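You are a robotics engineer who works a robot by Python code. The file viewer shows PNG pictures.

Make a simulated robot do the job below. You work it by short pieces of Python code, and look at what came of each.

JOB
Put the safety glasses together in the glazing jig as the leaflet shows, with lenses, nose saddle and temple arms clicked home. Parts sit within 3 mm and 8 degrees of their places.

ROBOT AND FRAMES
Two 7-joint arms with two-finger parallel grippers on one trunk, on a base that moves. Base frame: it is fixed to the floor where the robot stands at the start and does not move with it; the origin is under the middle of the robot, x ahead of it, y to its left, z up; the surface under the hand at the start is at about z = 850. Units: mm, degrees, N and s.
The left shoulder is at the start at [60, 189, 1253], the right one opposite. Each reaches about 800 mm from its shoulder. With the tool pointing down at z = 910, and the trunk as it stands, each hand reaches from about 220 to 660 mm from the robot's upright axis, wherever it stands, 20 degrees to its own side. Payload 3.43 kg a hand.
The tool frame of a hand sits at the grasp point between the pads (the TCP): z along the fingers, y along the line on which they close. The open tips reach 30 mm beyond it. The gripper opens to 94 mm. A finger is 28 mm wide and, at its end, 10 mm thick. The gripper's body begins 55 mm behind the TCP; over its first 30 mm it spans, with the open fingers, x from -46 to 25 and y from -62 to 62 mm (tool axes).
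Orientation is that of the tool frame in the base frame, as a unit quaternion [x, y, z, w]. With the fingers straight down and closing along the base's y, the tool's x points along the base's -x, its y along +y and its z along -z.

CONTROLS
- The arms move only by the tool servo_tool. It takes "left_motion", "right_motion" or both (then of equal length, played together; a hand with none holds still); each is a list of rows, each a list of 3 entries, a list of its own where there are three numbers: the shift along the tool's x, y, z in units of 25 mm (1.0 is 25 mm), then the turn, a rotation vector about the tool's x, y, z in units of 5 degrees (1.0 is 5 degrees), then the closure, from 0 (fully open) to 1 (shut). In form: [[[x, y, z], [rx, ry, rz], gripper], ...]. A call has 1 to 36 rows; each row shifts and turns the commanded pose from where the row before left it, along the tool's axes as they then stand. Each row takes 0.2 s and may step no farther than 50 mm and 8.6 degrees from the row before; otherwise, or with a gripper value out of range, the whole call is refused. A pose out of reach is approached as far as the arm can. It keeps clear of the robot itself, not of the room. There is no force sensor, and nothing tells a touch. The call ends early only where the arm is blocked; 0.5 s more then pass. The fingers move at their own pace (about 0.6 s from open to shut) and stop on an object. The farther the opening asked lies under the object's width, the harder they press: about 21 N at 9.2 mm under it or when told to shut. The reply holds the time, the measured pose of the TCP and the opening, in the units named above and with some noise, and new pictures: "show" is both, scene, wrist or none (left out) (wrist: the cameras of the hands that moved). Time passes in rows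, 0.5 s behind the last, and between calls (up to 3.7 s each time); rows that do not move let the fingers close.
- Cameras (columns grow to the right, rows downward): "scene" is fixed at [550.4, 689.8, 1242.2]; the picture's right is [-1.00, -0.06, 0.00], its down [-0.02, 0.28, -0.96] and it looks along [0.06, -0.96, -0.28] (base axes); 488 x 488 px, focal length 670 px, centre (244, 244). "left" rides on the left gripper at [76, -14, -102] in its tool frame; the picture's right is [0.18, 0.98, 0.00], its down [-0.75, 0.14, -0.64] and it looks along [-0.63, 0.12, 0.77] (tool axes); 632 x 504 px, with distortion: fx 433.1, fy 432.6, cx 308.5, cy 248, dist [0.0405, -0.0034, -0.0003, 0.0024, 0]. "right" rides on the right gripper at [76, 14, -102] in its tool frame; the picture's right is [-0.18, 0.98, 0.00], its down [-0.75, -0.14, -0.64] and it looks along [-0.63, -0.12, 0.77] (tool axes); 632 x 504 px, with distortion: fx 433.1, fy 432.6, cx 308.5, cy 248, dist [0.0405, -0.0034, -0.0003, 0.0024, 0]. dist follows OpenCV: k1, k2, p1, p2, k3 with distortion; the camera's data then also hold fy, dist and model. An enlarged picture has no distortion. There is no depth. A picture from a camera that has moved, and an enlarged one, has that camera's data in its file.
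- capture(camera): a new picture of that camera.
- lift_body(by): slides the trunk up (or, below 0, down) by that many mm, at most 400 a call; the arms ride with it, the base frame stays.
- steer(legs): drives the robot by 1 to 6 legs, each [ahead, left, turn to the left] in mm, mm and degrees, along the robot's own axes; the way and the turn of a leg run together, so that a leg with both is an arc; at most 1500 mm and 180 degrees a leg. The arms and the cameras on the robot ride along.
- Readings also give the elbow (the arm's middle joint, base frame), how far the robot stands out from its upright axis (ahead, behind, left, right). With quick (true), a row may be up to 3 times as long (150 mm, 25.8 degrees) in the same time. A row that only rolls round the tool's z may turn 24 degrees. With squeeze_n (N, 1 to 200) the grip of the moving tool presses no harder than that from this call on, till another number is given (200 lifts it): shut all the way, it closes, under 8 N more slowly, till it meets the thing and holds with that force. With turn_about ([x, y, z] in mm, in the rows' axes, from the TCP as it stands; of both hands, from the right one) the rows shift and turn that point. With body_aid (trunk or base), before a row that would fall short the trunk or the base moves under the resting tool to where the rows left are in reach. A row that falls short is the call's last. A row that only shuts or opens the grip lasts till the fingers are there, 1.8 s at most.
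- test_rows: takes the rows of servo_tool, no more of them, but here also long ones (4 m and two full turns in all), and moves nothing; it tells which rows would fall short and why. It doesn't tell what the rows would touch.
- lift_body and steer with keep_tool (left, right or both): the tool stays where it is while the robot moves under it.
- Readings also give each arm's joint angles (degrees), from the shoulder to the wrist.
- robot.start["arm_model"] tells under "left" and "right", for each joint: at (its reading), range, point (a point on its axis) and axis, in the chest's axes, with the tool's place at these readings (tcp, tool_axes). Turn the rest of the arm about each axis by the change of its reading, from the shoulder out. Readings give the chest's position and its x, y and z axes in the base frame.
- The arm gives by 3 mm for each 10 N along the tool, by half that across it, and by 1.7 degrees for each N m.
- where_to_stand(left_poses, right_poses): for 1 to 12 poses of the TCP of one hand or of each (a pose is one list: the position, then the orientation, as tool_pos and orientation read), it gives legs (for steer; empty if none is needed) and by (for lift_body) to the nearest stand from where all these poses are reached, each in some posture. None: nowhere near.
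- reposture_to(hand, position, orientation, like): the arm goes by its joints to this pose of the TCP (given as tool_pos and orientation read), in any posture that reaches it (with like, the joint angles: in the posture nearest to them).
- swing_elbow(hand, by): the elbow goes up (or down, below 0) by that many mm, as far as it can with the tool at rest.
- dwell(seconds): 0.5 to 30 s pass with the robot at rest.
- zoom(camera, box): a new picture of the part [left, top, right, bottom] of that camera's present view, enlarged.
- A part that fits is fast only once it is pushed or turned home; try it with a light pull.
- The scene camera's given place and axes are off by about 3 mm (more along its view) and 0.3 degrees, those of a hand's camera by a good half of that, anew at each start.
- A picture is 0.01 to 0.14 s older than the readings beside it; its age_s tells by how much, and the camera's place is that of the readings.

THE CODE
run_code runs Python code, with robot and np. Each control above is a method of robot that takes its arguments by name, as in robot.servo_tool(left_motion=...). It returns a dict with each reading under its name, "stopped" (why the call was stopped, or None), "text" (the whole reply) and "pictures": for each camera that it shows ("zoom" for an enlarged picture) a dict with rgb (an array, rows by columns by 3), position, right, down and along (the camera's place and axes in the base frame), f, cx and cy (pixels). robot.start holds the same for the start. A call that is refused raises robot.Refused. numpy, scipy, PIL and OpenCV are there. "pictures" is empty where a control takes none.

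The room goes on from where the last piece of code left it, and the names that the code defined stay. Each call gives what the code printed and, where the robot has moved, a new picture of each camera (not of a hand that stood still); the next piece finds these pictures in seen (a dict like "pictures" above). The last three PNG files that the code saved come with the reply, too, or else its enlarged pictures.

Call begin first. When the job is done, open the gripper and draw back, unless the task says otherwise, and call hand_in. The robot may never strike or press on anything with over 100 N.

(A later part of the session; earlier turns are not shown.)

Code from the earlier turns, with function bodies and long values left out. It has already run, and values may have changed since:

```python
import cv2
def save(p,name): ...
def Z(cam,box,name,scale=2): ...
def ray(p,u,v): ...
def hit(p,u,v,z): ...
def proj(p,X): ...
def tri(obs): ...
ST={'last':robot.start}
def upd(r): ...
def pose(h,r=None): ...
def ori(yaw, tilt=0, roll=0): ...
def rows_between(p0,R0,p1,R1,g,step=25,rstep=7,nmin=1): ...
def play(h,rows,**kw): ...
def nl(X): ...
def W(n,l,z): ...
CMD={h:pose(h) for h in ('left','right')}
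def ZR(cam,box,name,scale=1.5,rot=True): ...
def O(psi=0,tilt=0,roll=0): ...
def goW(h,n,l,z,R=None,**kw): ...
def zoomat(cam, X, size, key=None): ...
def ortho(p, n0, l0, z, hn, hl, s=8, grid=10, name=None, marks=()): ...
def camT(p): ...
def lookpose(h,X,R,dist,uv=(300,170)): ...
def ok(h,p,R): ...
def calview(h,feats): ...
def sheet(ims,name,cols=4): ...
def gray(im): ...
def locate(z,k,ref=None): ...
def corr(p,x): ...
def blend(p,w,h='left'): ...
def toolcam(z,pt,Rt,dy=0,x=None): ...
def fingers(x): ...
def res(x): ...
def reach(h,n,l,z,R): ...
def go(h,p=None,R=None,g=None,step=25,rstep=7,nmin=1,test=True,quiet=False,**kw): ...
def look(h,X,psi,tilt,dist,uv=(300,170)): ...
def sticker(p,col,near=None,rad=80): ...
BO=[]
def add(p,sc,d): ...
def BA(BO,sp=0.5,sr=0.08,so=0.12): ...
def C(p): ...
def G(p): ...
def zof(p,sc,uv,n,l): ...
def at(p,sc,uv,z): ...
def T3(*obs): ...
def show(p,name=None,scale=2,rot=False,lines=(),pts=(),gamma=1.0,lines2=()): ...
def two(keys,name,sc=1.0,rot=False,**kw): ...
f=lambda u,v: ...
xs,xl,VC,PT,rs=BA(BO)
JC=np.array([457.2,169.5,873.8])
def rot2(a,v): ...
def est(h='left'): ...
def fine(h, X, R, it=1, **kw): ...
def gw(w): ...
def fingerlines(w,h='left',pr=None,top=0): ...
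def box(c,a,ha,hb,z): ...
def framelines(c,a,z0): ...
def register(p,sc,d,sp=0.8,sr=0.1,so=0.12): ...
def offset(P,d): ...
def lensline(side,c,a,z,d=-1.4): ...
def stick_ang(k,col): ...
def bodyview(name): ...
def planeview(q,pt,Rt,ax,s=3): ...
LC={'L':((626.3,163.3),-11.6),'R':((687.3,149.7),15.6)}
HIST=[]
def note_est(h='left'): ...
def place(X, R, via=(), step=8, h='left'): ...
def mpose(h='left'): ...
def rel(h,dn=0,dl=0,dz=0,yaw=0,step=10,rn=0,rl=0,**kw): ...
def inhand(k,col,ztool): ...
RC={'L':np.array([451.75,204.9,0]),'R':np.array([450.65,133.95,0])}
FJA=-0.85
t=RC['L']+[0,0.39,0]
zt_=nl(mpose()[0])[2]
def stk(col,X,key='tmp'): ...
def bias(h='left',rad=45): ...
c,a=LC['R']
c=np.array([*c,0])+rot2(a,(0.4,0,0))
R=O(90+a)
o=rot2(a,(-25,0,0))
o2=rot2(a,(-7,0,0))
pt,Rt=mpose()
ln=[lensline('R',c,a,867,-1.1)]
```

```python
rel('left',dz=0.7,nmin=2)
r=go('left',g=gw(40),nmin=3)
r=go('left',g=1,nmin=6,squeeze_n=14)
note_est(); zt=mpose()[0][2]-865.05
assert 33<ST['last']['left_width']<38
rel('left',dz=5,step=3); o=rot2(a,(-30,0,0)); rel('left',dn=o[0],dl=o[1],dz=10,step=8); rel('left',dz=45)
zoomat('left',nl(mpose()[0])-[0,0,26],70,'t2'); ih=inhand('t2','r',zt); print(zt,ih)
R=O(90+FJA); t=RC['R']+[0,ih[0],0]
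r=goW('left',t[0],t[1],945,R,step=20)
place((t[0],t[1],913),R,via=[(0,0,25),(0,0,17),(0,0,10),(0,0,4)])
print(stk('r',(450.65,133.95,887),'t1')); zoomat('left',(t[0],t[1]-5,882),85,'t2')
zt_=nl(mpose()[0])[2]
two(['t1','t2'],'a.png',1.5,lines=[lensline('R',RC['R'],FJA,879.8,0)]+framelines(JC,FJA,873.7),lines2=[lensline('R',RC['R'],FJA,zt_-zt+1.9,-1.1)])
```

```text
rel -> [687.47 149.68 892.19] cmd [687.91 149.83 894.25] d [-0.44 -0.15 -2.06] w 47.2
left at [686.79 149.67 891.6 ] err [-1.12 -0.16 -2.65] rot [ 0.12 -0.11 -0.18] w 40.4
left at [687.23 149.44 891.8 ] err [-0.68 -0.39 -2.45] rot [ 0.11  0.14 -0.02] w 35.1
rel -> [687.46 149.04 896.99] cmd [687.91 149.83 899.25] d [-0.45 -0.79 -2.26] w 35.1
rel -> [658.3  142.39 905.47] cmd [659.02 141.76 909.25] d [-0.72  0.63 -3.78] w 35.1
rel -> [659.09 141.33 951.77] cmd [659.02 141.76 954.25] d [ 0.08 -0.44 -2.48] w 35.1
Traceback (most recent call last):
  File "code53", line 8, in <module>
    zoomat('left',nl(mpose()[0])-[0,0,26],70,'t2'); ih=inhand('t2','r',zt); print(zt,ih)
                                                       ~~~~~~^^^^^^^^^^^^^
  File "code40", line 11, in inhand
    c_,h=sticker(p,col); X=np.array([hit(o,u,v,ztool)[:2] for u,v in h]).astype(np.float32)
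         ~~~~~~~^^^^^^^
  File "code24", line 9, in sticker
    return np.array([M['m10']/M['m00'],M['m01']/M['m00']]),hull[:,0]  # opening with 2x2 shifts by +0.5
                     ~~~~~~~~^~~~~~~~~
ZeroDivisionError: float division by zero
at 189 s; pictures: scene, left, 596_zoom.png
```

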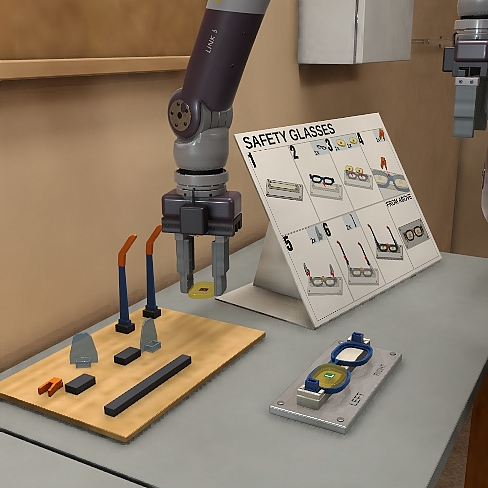

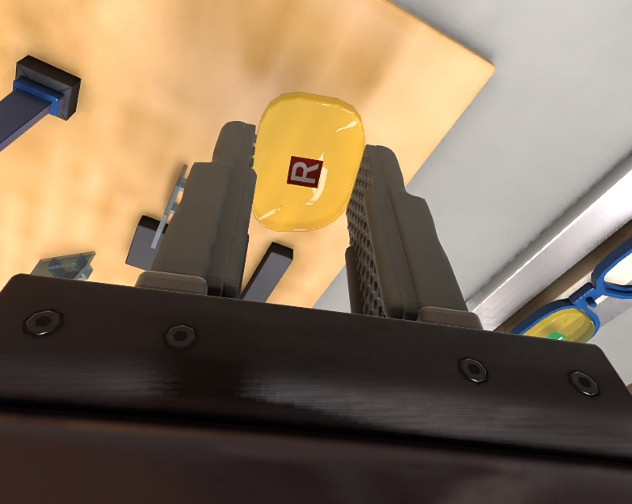

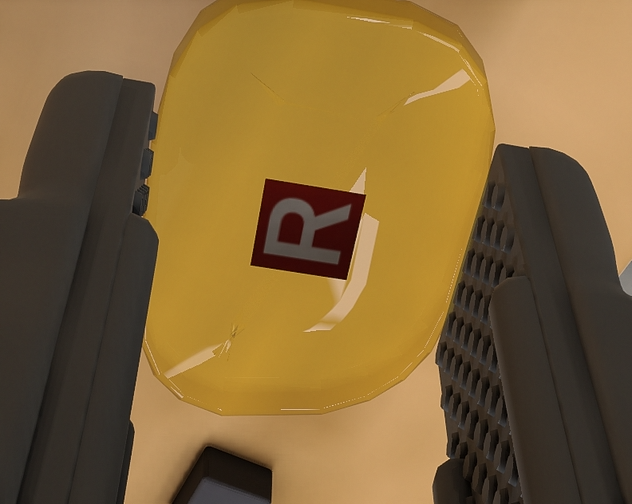

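```python
def sticker(p,col,near=None,rad=80):
    a=np.asarray(p['rgb']).astype(int); R_,G_,B_=a[...,0],a[...,1],a[...,2]
    m=((G_-R_>12)&(G_-B_>5)&(G_>1.3*R_)) if col=='g' else ((R_>2.2*G_)&(R_>35)&(B_>0.6*G_))
    if near is not None:
        u,v=proj(p,W(*near))[0]; yy,xx=np.mgrid[:m.shape[0],:m.shape[1]]; m&=(xx-u)**2+(yy-v)**2<rad**2
    m=cv2.morphologyEx(m.astype(np.uint8),cv2.MORPH_OPEN,np.ones((2,2)))
    ys,xs=np.where(m); hull=cv2.convexHull(np.stack([xs,ys],1).astype(np.float32)); M=cv2.moments(hull)
    return np.array([M['m10']/M['m00'],M['m01']/M['m00']]),hull[:,0]
ih=inhand('t2','r',zt); print(zt,ih)
R=O(90+FJA); t=RC['R']+[0,ih[0],0]
r=goW('left',t[0],t[1],945,R,step=20)
place((t[0],t[1],913),R,via=[(0,0,25),(0,0,17),(0,0,10),(0,0,4)])
print(stk('r',(450.65,133.95,887),'t1')); zoomat('left',(t[0],t[1]-5,882),85,'t2')
zt_=nl(mpose()[0])[2]
two(['t1','t2'],'a.png',1.5,lines=[lensline('R',RC['R'],FJA,879.8,0)]+framelines(JC,FJA,873.7),lines2=[lensline('R',RC['R'],FJA,zt_-zt+1.9,-1.1)])
```

```text
26.867488059309608 [ 0.38 -0.01 10.55 10.37 -0.14]
left at [450.35 133.32 942.2 ] err [-0.3  -1.01 -2.8 ] rot [ 0.13 -0.22 -0.14] w 35.1
now [452.15 133.95 911.78] mean-based [450.9  134.27 912.8 ] sd [0.59 0.51 0.54] 6 rot [ 0.16 -0.15 -0.39] w 35.1
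[451.32 133.95 887.14]
at 196 s; pictures: scene, left, a.png
```

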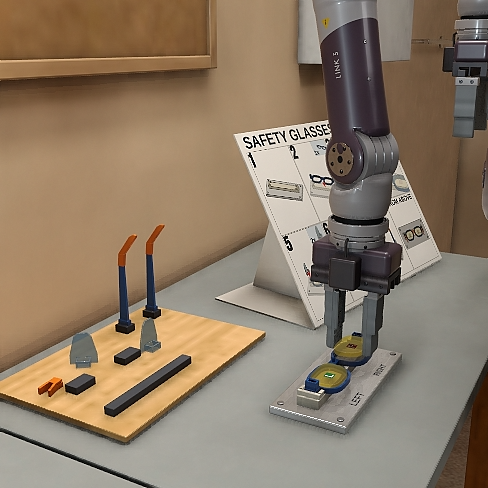

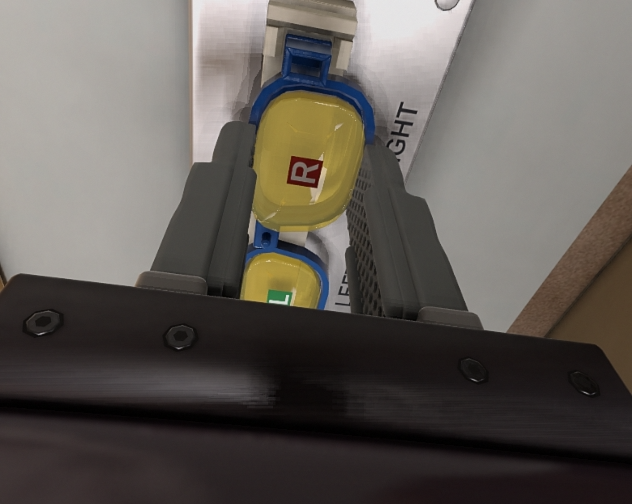

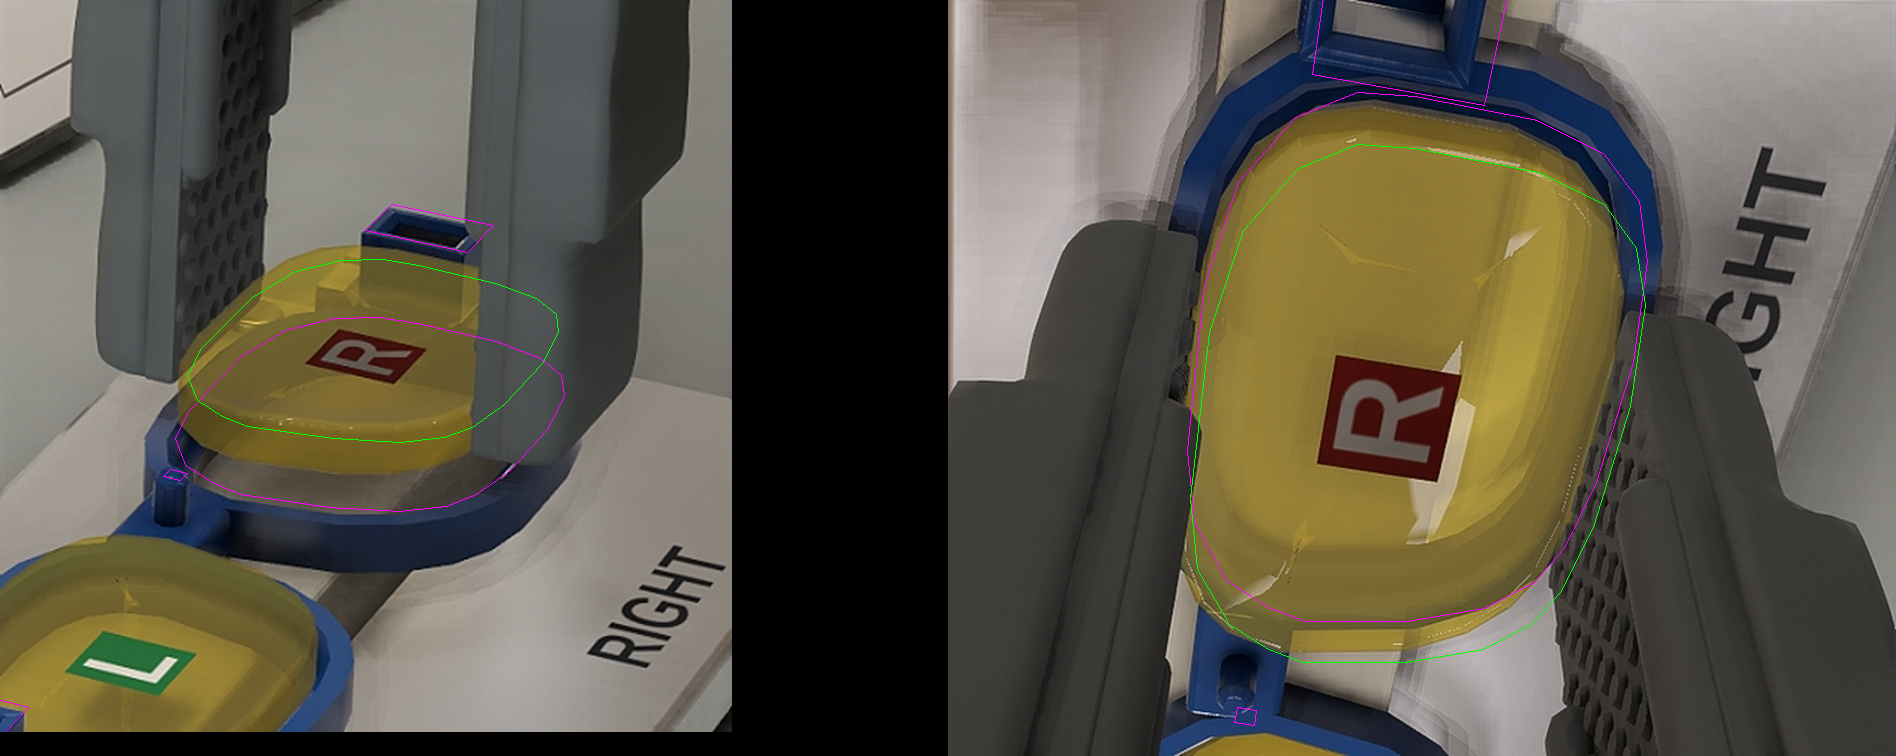

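```python
rel('left',dn=-0.3,dz=-2.5,step=1.3); print(stk('r',(450.65,133.95,884)))
rel('left',dz=-1.5,step=1); print(stk('r',(450.65,133.95,883)))
rel('left',dz=-1.2,step=1); print(stk('r',(450.65,133.95,882),'t1'))
zoomat('left',(t[0],t[1]-5,882),85,'t2'); print(inhand('t2','r',zt))
two(['t1','t2'],'a.png',1.3)
```

```text
rel -> [451.5  134.74 910.15] cmd [450.04 134.36 913.78] d [ 1.46  0.39 -3.64] w 35.1
[450.91 133.95 884.63]
rel -> [452.13 134.74 908.19] cmd [450.04 134.36 912.28] d [ 2.09  0.38 -4.1 ] w 35.1
[450.43 133.95 882.15]
rel -> [449.95 134.66 908.33] cmd [450.04 134.36 911.08] d [-0.09  0.31 -2.76] w 35.1
[450.01 133.95 881.96]
[ 0.39 -0.01 10.53 10.4  -0.35]
at 199 s; pictures: scene, left, a.png
```

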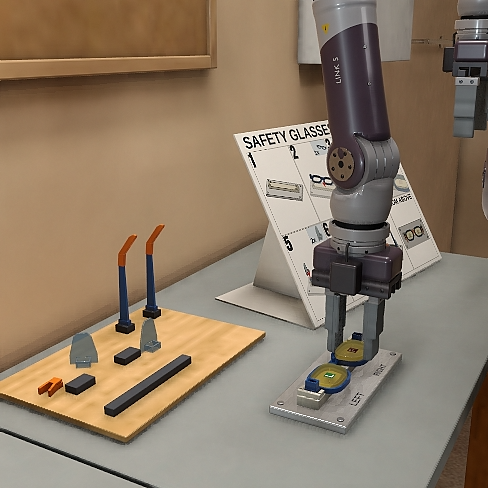

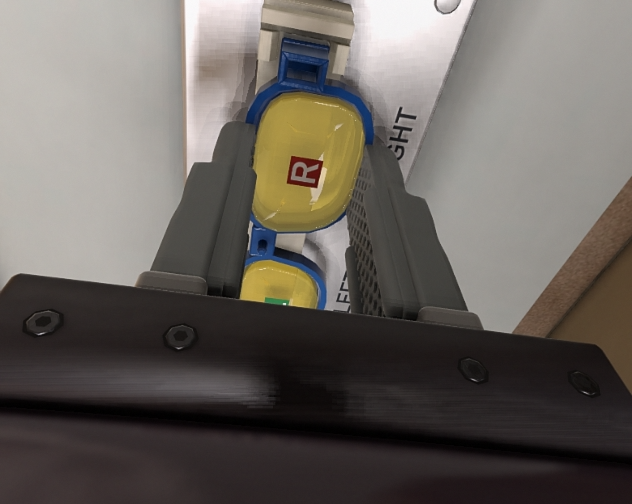

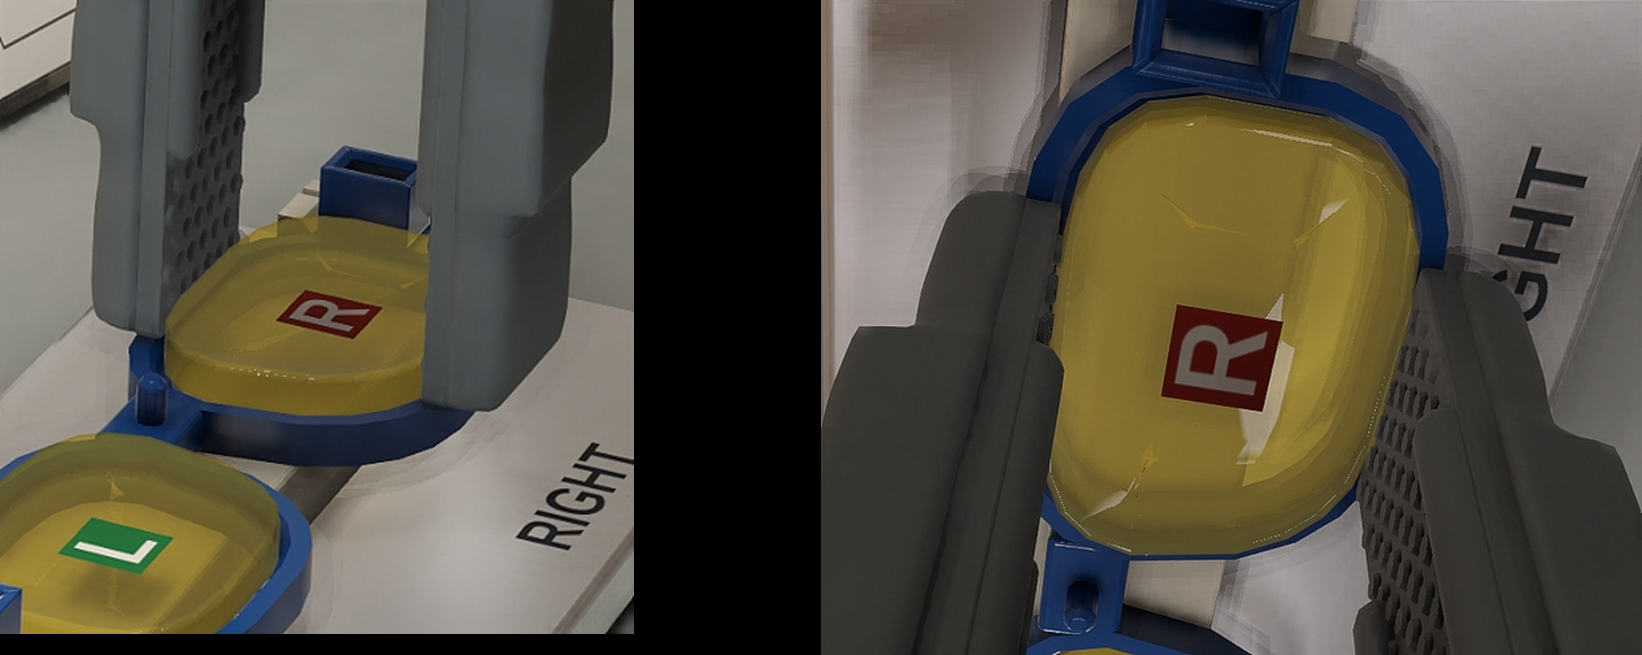

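```python
rel('left',dz=1.2,nmin=2)
r=go('left',g=gw(64),nmin=5); assert ST['last']['left_width']>60
print(stk('r',(450.65,133.95,881)))
rel('left',dz=30,step=8)
print(stk('r',(450.65,133.95,881),'t1')); zoomat('left',(t[0],t[1],882),85,'t2')
two(['t1','t2'],'a.png',1.3)
```

```text
rel -> [451.28 134.01 908.1 ] cmd [450.04 134.36 912.28] d [ 1.24 -0.34 -4.18] w 35.1
left at [450.7  134.47 909.1 ] err [ 0.66  0.11 -3.18] rot [ 0.37 -0.23 -0.24] w 63.8
[451.08 133.95 879.78]
rel -> [451.2  134.14 938.59] cmd [450.04 134.36 942.28] d [ 1.17 -0.22 -3.7 ] w 63.8
[451.07 133.95 879.78]
at 202 s; pictures: scene, left, a.png
```

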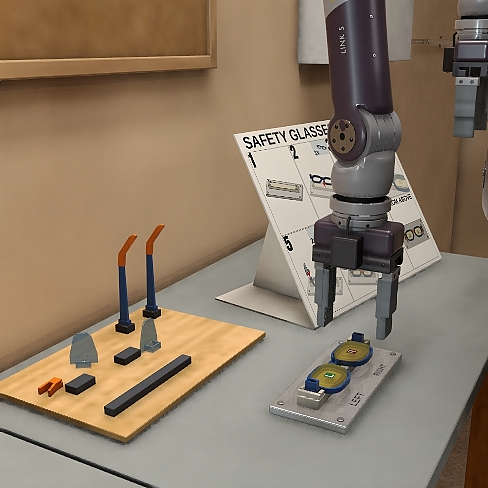

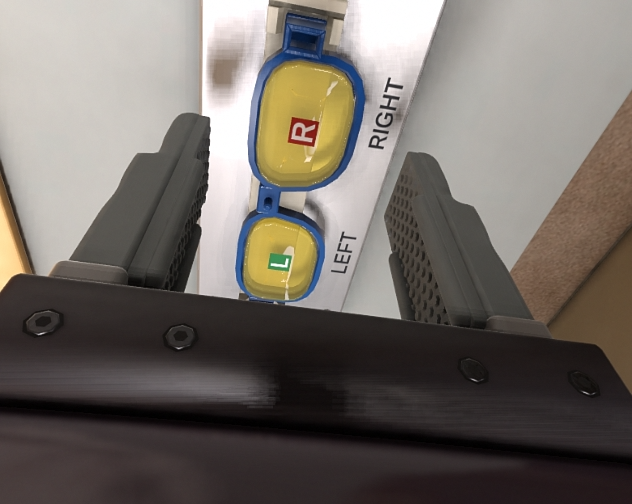

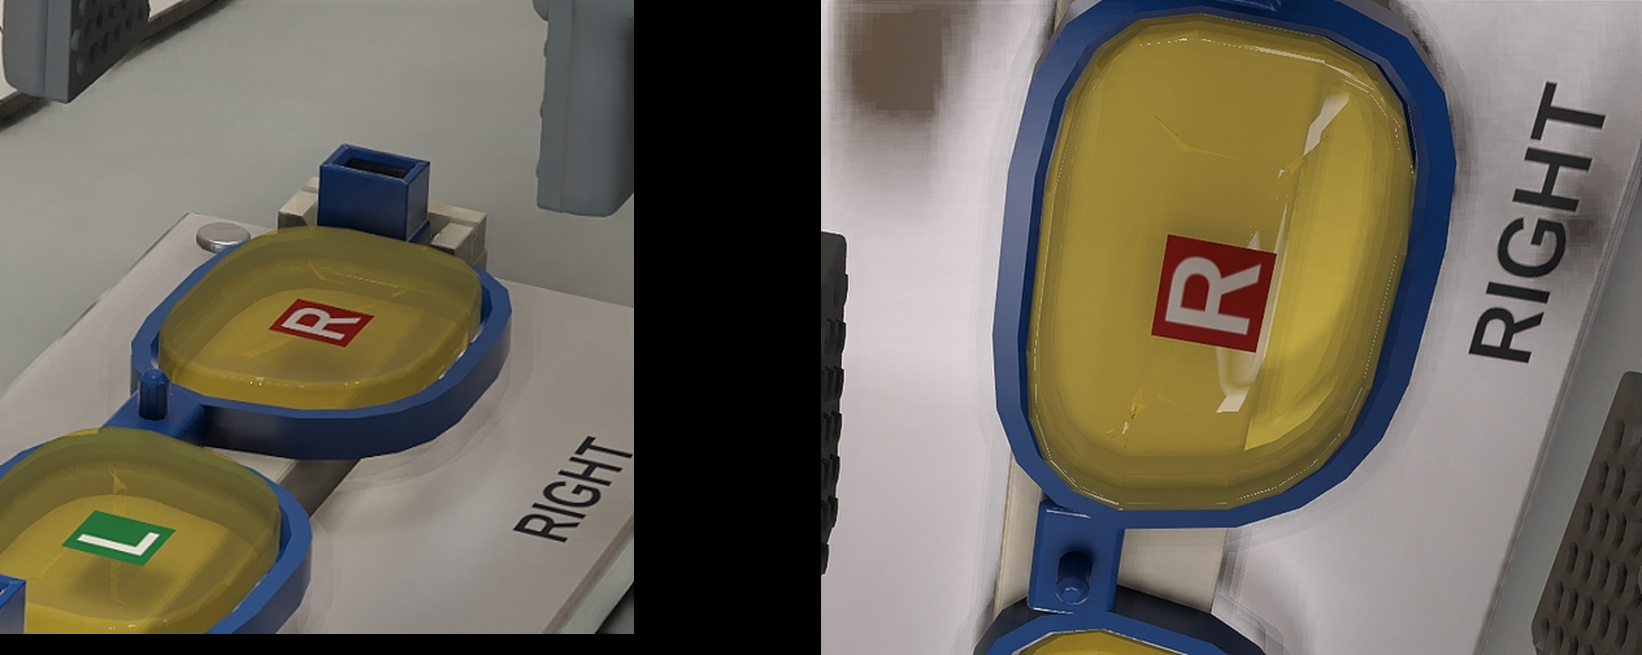

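```python
r=go('left',g=1,nmin=6,squeeze_n=20)
rel('left',dn=1.2,dz=-23,step=6)
for i in range(8): rel('left',dz=-1.6,nmin=2)
rel('left',dz=11,step=3); rel('left',dn=-1.2,dz=12,step=6)
print(stk('r',(450.65,133.95,881)))
r=go('left',g=gw(54),nmin=4)
rel('left',dz=-12,step=4); rel('left',dz=912.6-CMD['left'][0][2],step=1.4)
r=go('left',g=gw(40),nmin=3)
r=go('left',g=1,nmin=6,squeeze_n=10)
print(stk('r',(450.65,133.95,881),'t1'))
if 33<ST['last']['left_width']<38:
    rel('left',dz=2.5,step=0.8)
print(stk('r',(450.65,133.95,881),'t2'))
two(['t1','t2'],'a.png',1.5,lines=framelines(JC,FJA,873.7))
```

```text
left at [450.7  134.47 938.4 ] err [ 0.66  0.11 -3.88] rot [ 0.37 -0.23 -0.24] w 0.0
rel -> [451.21 135.07 916.44] cmd [451.24 134.36 919.28] d [-0.03  0.71 -2.84] w 0.0
rel -> [452.81 134.9  914.76] cmd [451.24 134.36 917.68] d [ 1.58  0.54 -2.93] w 0.0
rel -> [452.28 134.31 912.81] cmd [451.24 134.36 916.08] d [ 1.04 -0.05 -3.28] w 0.0
rel -> [452.39 134.94 911.18] cmd [451.24 134.36 914.48] d [ 1.16  0.58 -3.31] w 0.0
rel -> [452.44 134.86 911.09] cmd [451.24 134.36 912.88] d [ 1.2   0.51 -1.8 ] w 0.0
rel -> [452.29 134.44 910.99] cmd [451.24 134.36 911.28] d [ 1.05  0.08 -0.29] w 0.0
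rel -> [452.9  134.45 910.97] cmd [451.24 134.36 909.68] d [1.67 0.09 1.28] w 0.0
rel -> [452.9  134.44 910.96] cmd [451.24 134.36 908.08] d [1.67 0.08 2.88] w 0.0
rel -> [452.9  134.43 910.97] cmd [451.24 134.36 906.48] d [1.66 0.08 4.48] w 0.0
rel -> [451.61 134.73 914.23] cmd [451.24 134.36 917.48] d [ 0.37  0.37 -3.25] w 0.0
rel -> [451.75 135.22 925.22] cmd [450.04 134.36 929.48] d [ 1.72  0.87 -4.27] w 0.0
[450.8  133.95 880.08]
left at [451.65 134.8  924.9 ] err [ 1.61  0.45 -4.58] rot [ 0.37 -0.23 -0.24] w 53.8
rel -> [450.89 135.46 914.27] cmd [450.04 134.36 917.48] d [ 0.85  1.1  -3.22] w 53.8
rel -> [451.08 135.91 908.58] cmd [450.04 134.36 912.6 ] d [ 1.04  1.55 -4.02] w 53.8
left at [450.5  135.37 907.9 ] err [ 0.46  1.01 -4.7 ] rot [ 0.27 -0.17 -0.39] w 39.7
left at [450.71 133.26 909.7 ] err [ 0.67 -1.09 -2.9 ] rot [ 0.27 -0.17 -0.3 ] w 34.9
[450.82 133.95 880.72]
rel -> [450.53 134.35 911.89] cmd [450.04 134.36 915.1 ] d [ 0.49 -0.01 -3.21] w 34.9
[450.33 133.95 882.11]
at 219 s; pictures: scene, left, a.png
```

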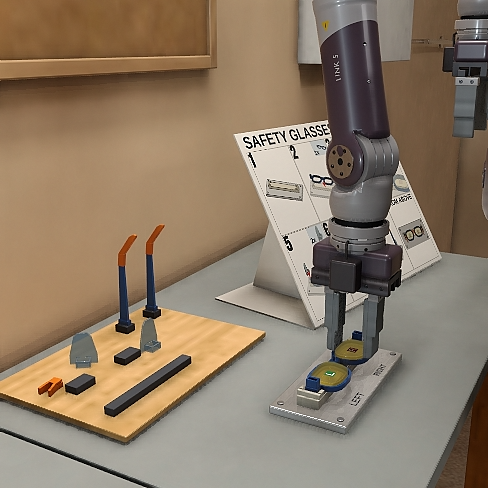

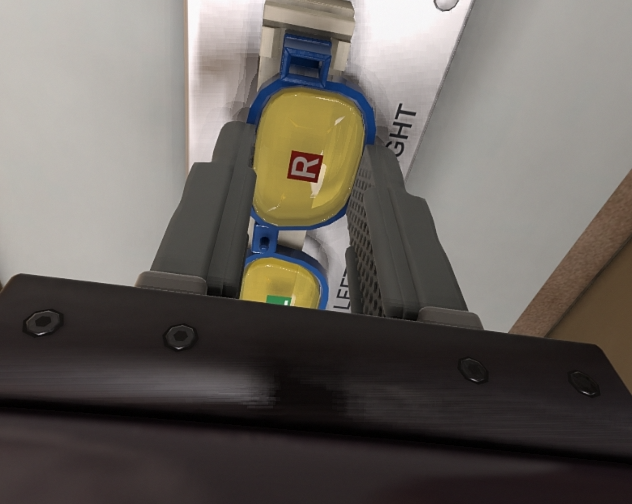

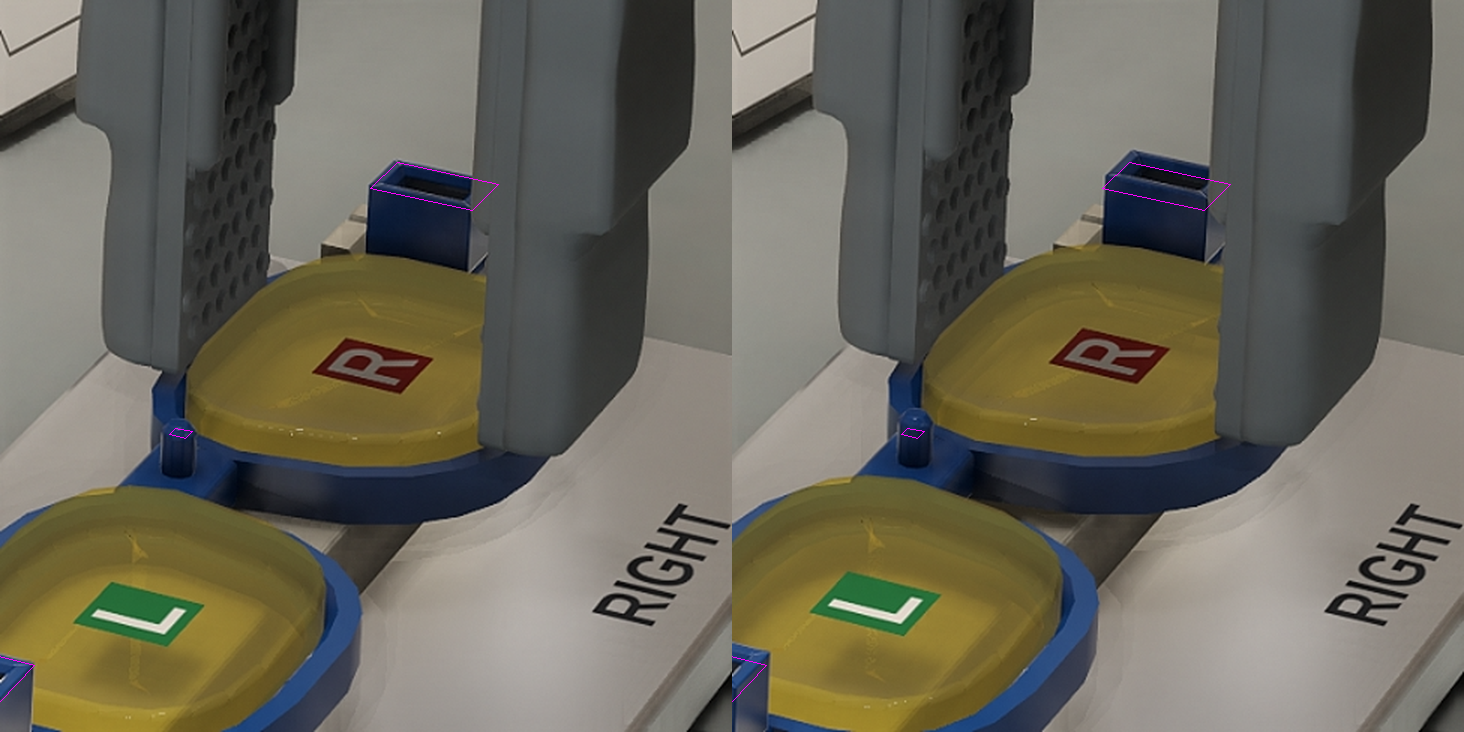

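```python
rel('left',dz=-2.3,step=0.8)
r=go('left',g=gw(64),nmin=5); assert ST['last']['left_width']>60
rel('left',dz=60,step=8); print(stk('r',(450.65,133.95,881)),stk('g',(451.7,205,881)))
r=goW('left',560,270,1000,O(0,0),g=0)
look('left',(742,340,866),0,0,215,(300,150)); zoomat('left',(742,342,866),55,'sadA'); zoomat('left',(742,290,875),70,'sh1A')
look('left',(742,345,866),-90,0,215,(300,150)); zoomat('left',(742,342,866),55,'sadB'); zoomat('left',(742,290,875),70,'sh1B')
zoomat('scene',(742,342,866),50,'sadS'); 
two(['sadA','sadB'],'a.png',1.4); show(G('sadS'),'b.png',1.8);
```

```text
rel -> [452.07 134.4  909.25] cmd [450.04 134.36 912.8 ] d [ 2.03  0.04 -3.55] w 34.9
left at [452.22 133.09 908.7 ] err [ 2.19 -1.27 -4.1 ] rot [ 0.21 -0.26 -0.3 ] w 64.1
rel -> [449.77 134.62 969.1 ] cmd [450.04 134.36 972.8 ] d [-0.27  0.26 -3.7 ] w 64.1
[450.87 133.95 880.07] [451.83 205.   879.97]
left at [559.75 269.73 996.6 ] err [-0.25 -0.27 -3.4 ] rot [-0.22 -0.05 -0.29] w 93.9
left at [719.51 338.38 953.3 ] err [-0.64 -0.96 -2.41] rot [ 0.05 -0.22 -0.29] w 93.9
left at [743.38 365.73 954.  ] err [ 2.04 -1.12 -1.71] rot [-0.18 -0.29 -0.16] w 93.9
at 232 s; pictures: scene, left, a.png, b.png
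```

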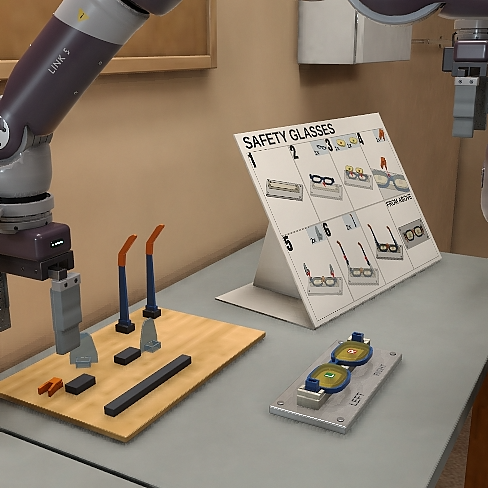

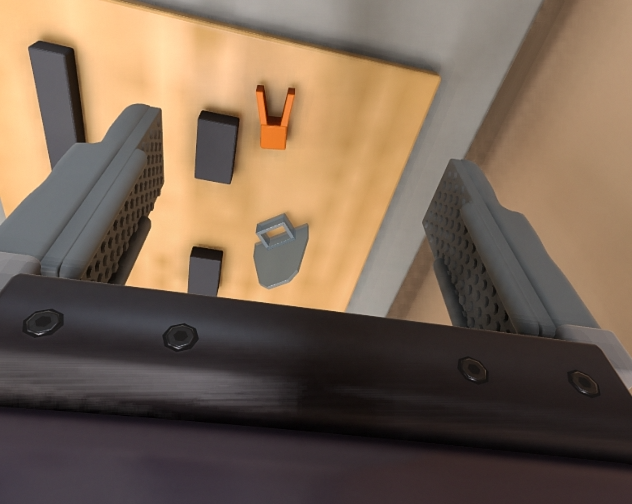

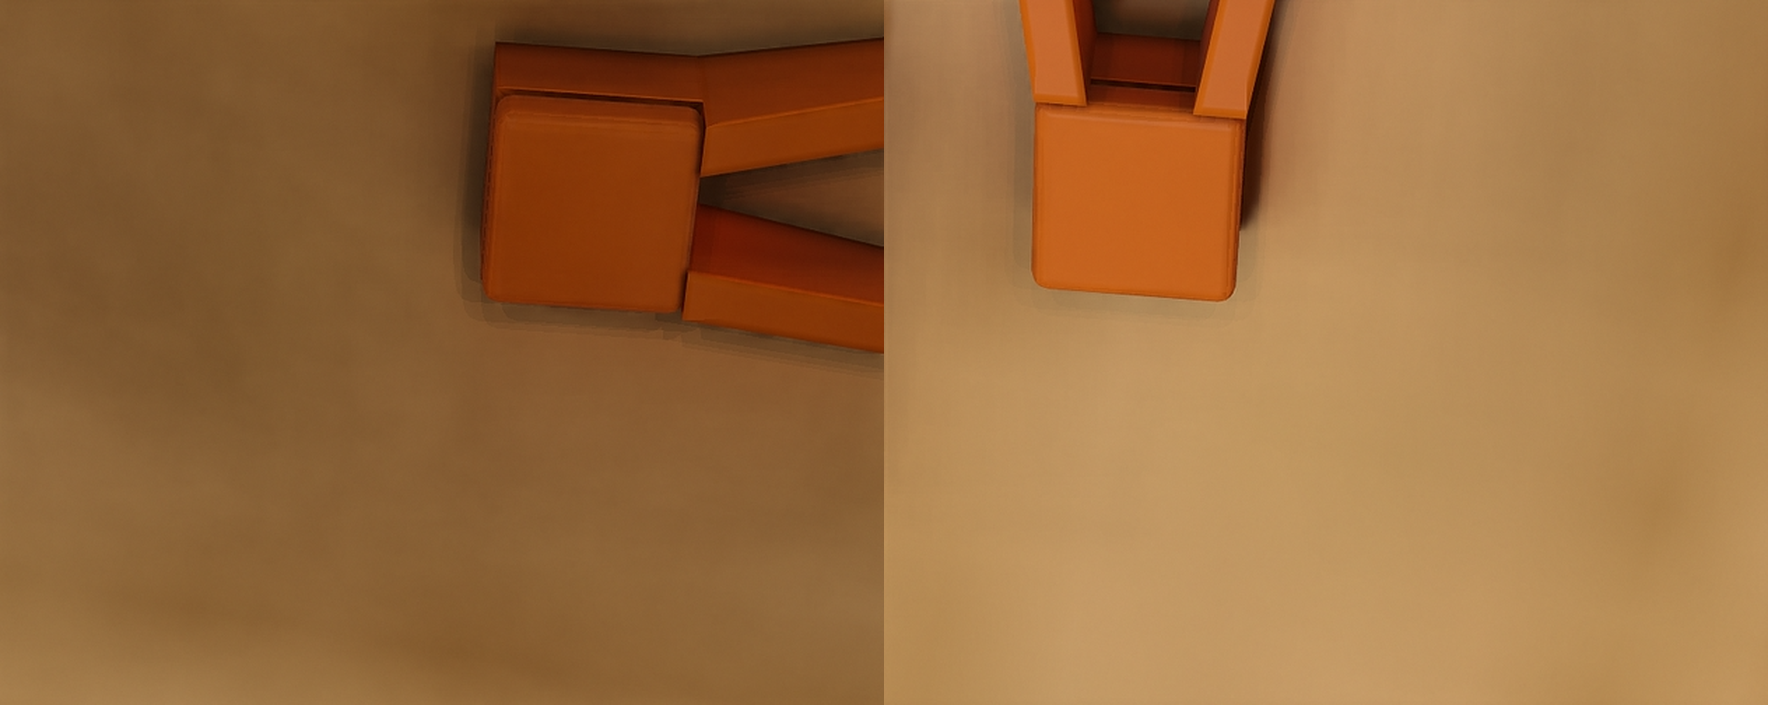

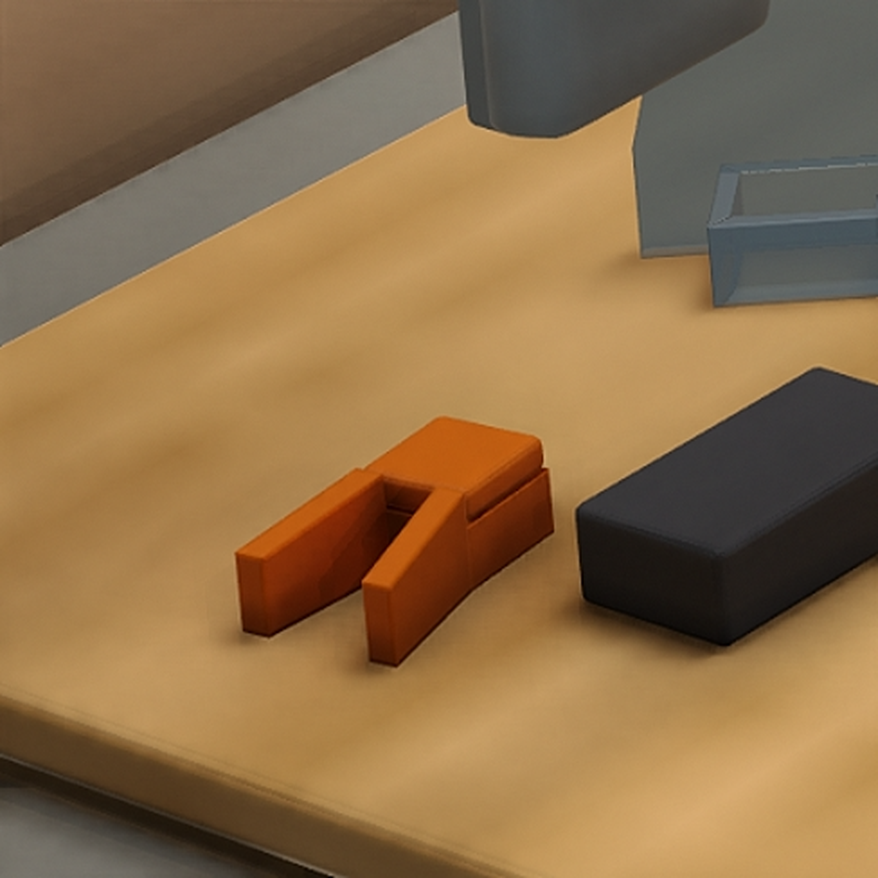

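```python
add('sadA',1.4,dict(s_b=(496,42),s_rb=(703,57),s_no=(707,127),s_ni=(702,177),s_fi=(689,272),s_fo=(684,319)))
add('sadB',1.4,dict(s_no=(152,102),s_ni=(202,106),s_fi=(310,114),s_fo=(361,119)))
add('sadS',1.8,dict(s_b=(553,532),s_rb=(472,589),s_no=(463,492),s_ni=(434,487),s_fi=(384,474),s_fo=(357,468)))
for k in ('s_b','s_rb','s_no','s_ni','s_fi','s_fo'):
    X,e=tri([(G(p),*uv) for p,kk,uv in BO if kk==k]); print(k,nl(X),e); PT[k]=nl(X)
register('sadA',1.4,dict(s_b=(496,42),s_rb=(703,57),s_no=(707,127),s_ni=(702,177),s_fi=(689,272),s_fo=(684,319)))
register('sadB',1.4,dict(s_no=(152,102),s_ni=(202,106),s_fi=(310,114),s_fo=(361,119)))
zoomat('left',(738,347,866),55,'sadB2')
zs=PT['s_no'][2]
sheet([ortho(G('sadA'),736,346,zs,14,20,s=16,grid=2),ortho(G('sadB2'),736,346,zs,14,20,s=16,grid=2)],'a.png',2)
two(['sh1A','sh1B'],'b.png',1.3)
```

```text
s_b [726.15 342.95 859.79] [0.19, 0.19]
s_rb [724.59 355.11 860.22] [0.09, 0.09]
s_no [724.93 354.72 869.81] [0.28, 0.26, 0.18]
s_ni [727.88 355.13 869.85] [0.22, 0.34, 0.32]
s_fi [733.85 355.61 869.79] [0.26, 0.3, 0.1]
s_fo [736.78 355.95 869.86] [0.25, 0.35, 0.16]
reg [-0.11  0.1   0.29  0.   -0.    0.04] res [ 0.14  0.    0.12 -0.1  -0.04  0.08 -0.01  0.03 -0.1   0.01 -0.12 -0.02]
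reg [-0.05 -0.26  0.01  0.01 -0.   -0.  ] res [-0.04  0.06  0.11 -0.04 -0.06  0.03 -0.01 -0.05]
at 232 s; pictures: a.png, b.png
```

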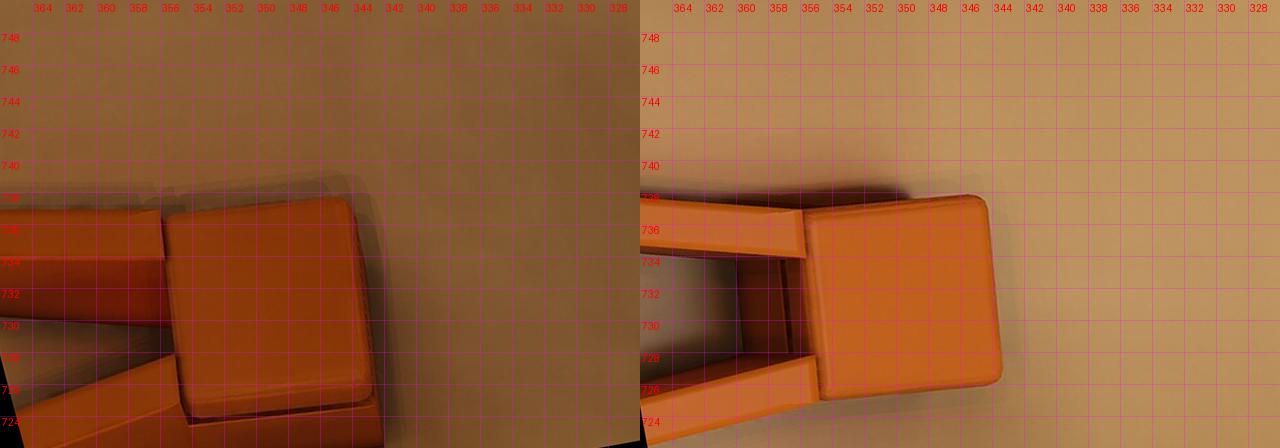

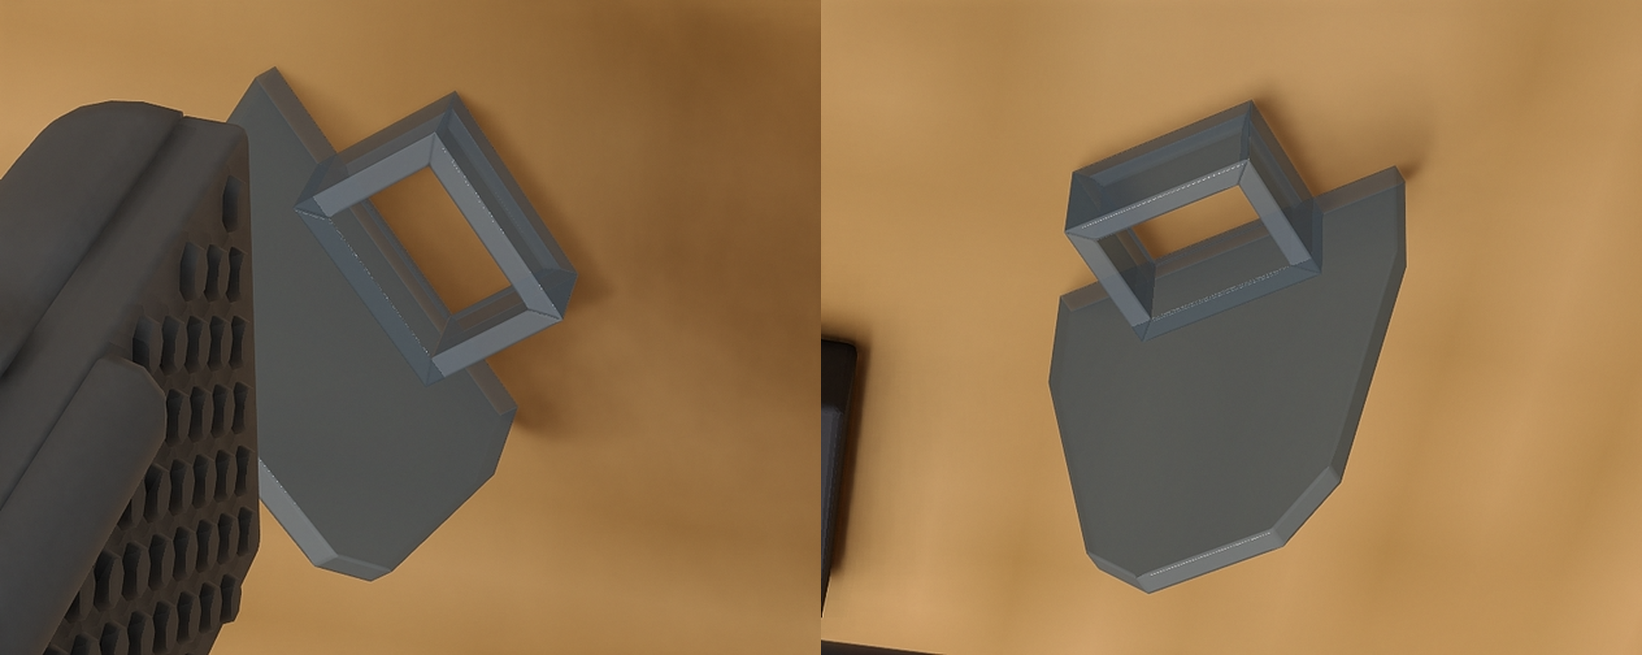

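```python
zoomat('left',(730,356,866),55,'sadB3')
show(G('sadB3'),'a.png',1.5);
```

```text
at 232 s; pictures: a.png
```

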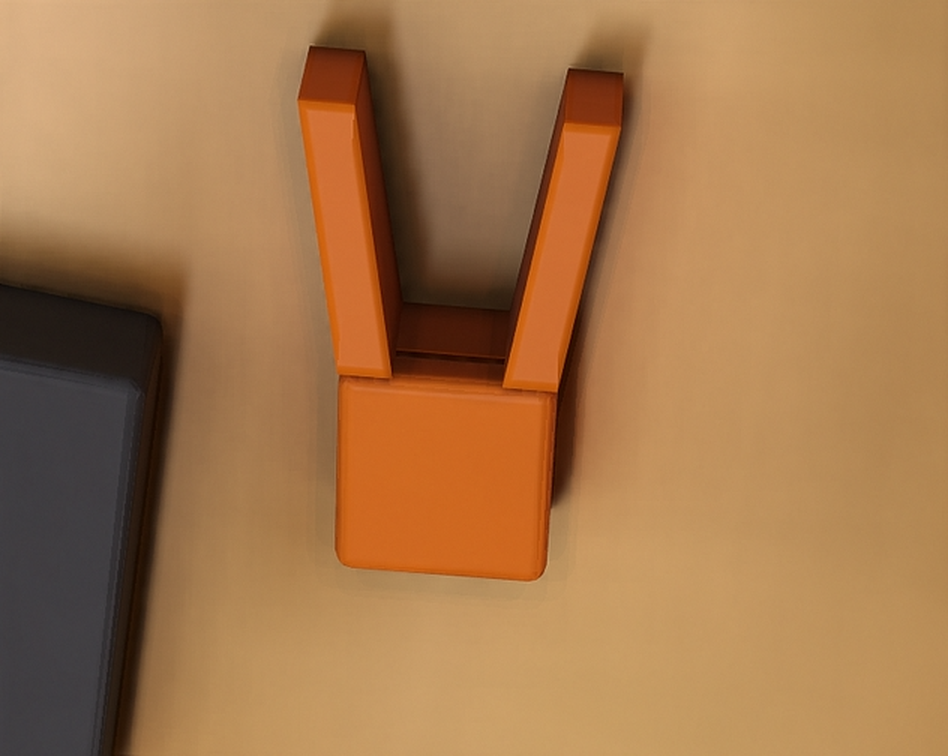

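```python
n1=T3(('sadB3',1.5,(298,99)),('sadS',1.8,(388,588))); f1=T3(('sadB3',1.5,(621,127)),('sadS',1.8,(235,553)))
n2=T3(('sadB3',1.5,(309,46)),('sadS',1.8,(397,667))); f2=T3(('sadB3',1.5,(624,73)),('sadS',1.8,(243,631)))
print(n1,f1,n2,f2)
d=(f1[0]+f2[0]-n1[0]-n2[0])/2; SA=np.degrees(np.arctan2(d[1],d[0])); tipc=(f1[0]+f2[0]+n1[0]+n2[0])/4
root=(PT['s_no']+PT['s_fo'])/2; print(SA,tipc,root,np.degrees(np.arctan2(-(tipc-root)[0],(tipc-root)[1])),np.linalg.norm((tipc-root)[:2]))
print('block far edge',at('sadB3',1.5,(143,390),870),at('sadB3',1.5,(162,320),860.2))
```

```text
(array([721.01, 368.69, 867.8 ]), [0.06, 0.06]) (array([738.06, 370.19, 867.54]), [0.02, 0.02]) (array([720.93, 368.62, 859.88]), [0.11, 0.11]) (array([738.08, 370.18, 859.67]), [0.07, 0.07])
5.122838891434017 [729.52 369.42 863.72] [730.86 355.33 869.84] 5.41773216666617 14.150578084184152
block far edge [714.44 352.07 870.  ] [714.4  351.85 860.2 ]
at 232 s; pictures: none, as the robot has not moved
```

```python
SA=5.4; sc_=root+rot2(SA,(0.3,1.05,0)); R=O(SA)
r=go('left',CMD['left'][0]+[0,0,10],g=gw(37))
r=goW('left',sc_[0],sc_[1],955,R)
place((sc_[0],sc_[1],892.2),R,via=[(0,0,40),(0,0,28),(0,0,18),(0,0,10),(0,0,4)])
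zoomat('scene',(sc_[0],sc_[1],870),65,'t1'); zoomat('left',(sc_[0],sc_[1],865),60,'t2'); two(['t1','t2'],'a.png',1.3,lines=fingerlines(37,pr=mpose()))
```

```text
left at [743.64 365.41 962.8 ] err [ 2.3  -1.44 -2.91] rot [-0.22 -0.13 -0.32] w 73.7
left at [732.1  355.62 952.5 ] err [ 1.05 -0.79 -2.5 ] rot [ 0.28 -0.16 -0.44] w 37.2
now [730.66 355.67 892.15] mean-based [730.99 356.28 892.19] sd [0.81 0.34 0.39] 6 rot [-0.21  0.05  0.05] w 37.2
at 241 s; pictures: scene, left, a.png
```

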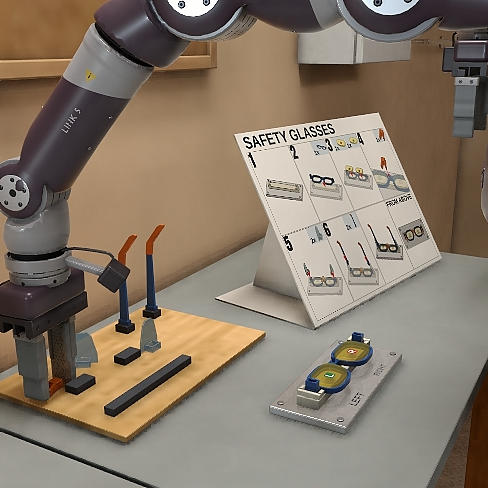

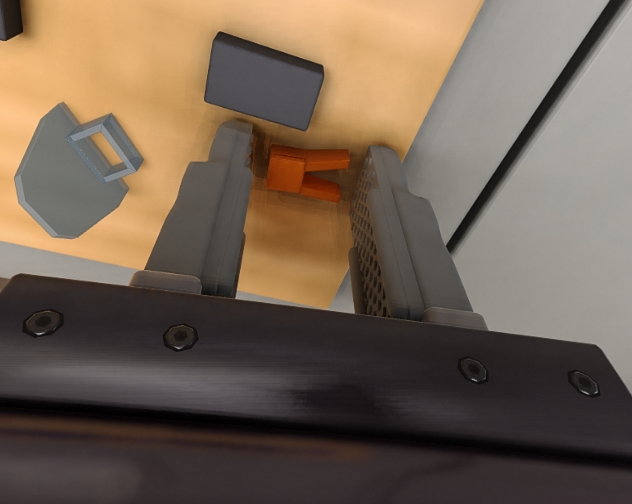

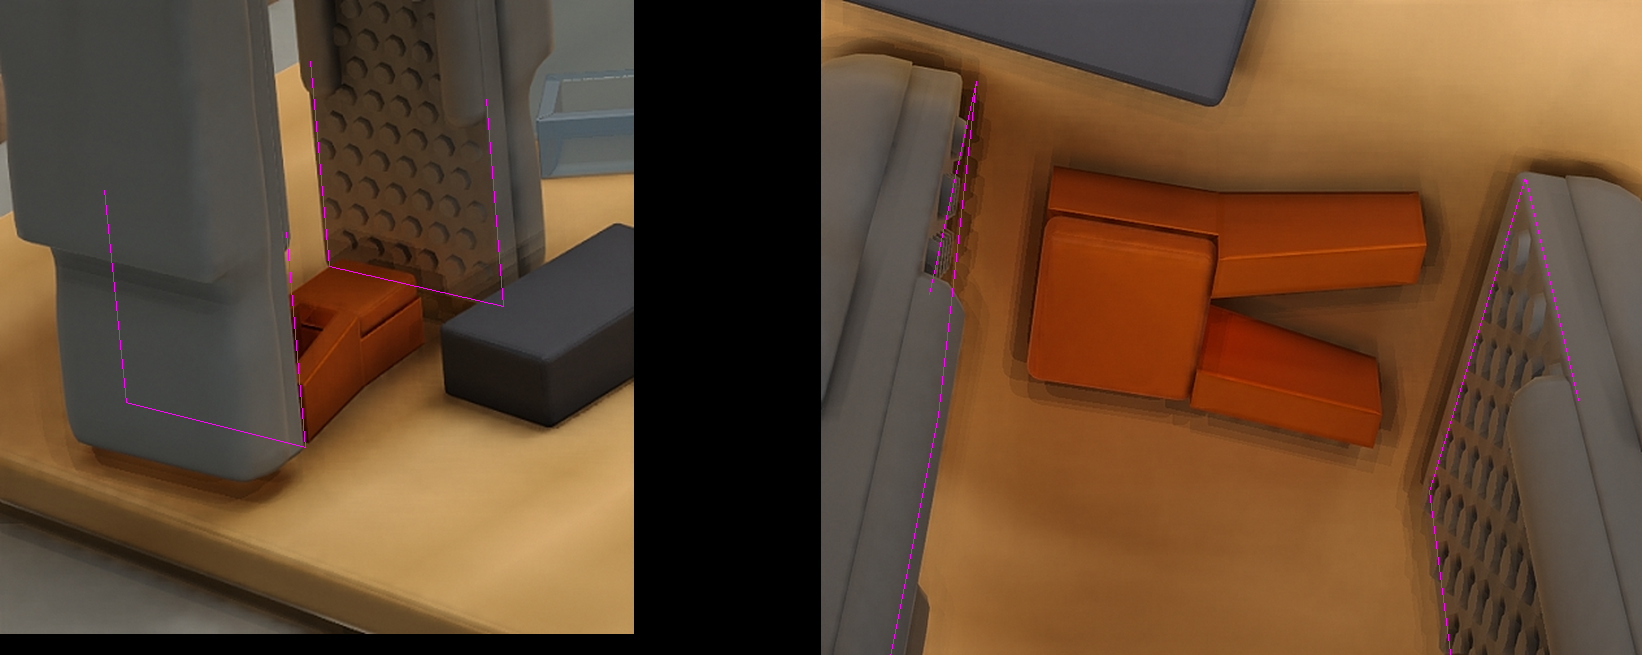

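```python
r=go('left',g=gw(31),nmin=3)
r=go('left',g=1,nmin=6,squeeze_n=18)
note_est(); zt=mpose()[0][2]-859.9; print('saddle bottom in tool z',zt)
assert 23<ST['last']['left_width']<28
rel('left',dz=15,step=4); rel('left',dz=45)
r=goW('left',560,260,960,O(45),step=20)
PEG=JC+rot2(FJA,(3.95,0,0))+[0.2,0,11.1]; print(PEG)
R=O(90+FJA); t=PEG+rot2(FJA,(-7.05,0,0))
r=goW('left',t[0],t[1],950,R,step=20)
place((t[0],t[1],885+zt+4),R,via=[(0,0,22),(0,0,15),(0,0,9),(0,0,4)])
zoomat('scene',(458,169.5,888),60,'t1'); zoomat('left',(458,169.5,888),55,'t2')
show(G('t1'),'a.png',2); show(G('t2'),'b.png',1.7);
```

```text
left at [730.57 355.12 891.7 ] err [ 0.86 -1.42 -3.27] rot [-0.06  0.1  -0.15] w 31.1
left at [731.04 356.01 891.5 ] err [ 1.33 -0.54 -3.47] rot [-0.09  0.21 -0.15] w 25.4
saddle bottom in tool z 32.255520270878606
rel -> [730.88 355.74 907.46] cmd [729.71 356.54 909.97] d [ 1.17 -0.8  -2.51] w 25.4
rel -> [731.41 356.7  953.21] cmd [729.71 356.54 954.97] d [ 1.71  0.16 -1.76] w 25.4
left at [561.  261.6 957. ] err [ 1.   1.6 -3. ] rot [ 0.1  -0.35 -0.3 ] w 25.4
[461.35 169.44 884.9 ]
left at [455.1  169.52 945.7 ] err [ 0.8  -0.03 -4.3 ] rot [ 0.01 -0.41 -0.3 ] w 25.4
now [452.83 170.21 922.1 ] mean-based [454.06 169.66 921.4 ] sd [0.63 0.75 0.65] 6 rot [-0.06 -0.2  -0.11] w 25.4
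at 255 s; pictures: scene, left, a.png, b.png
```

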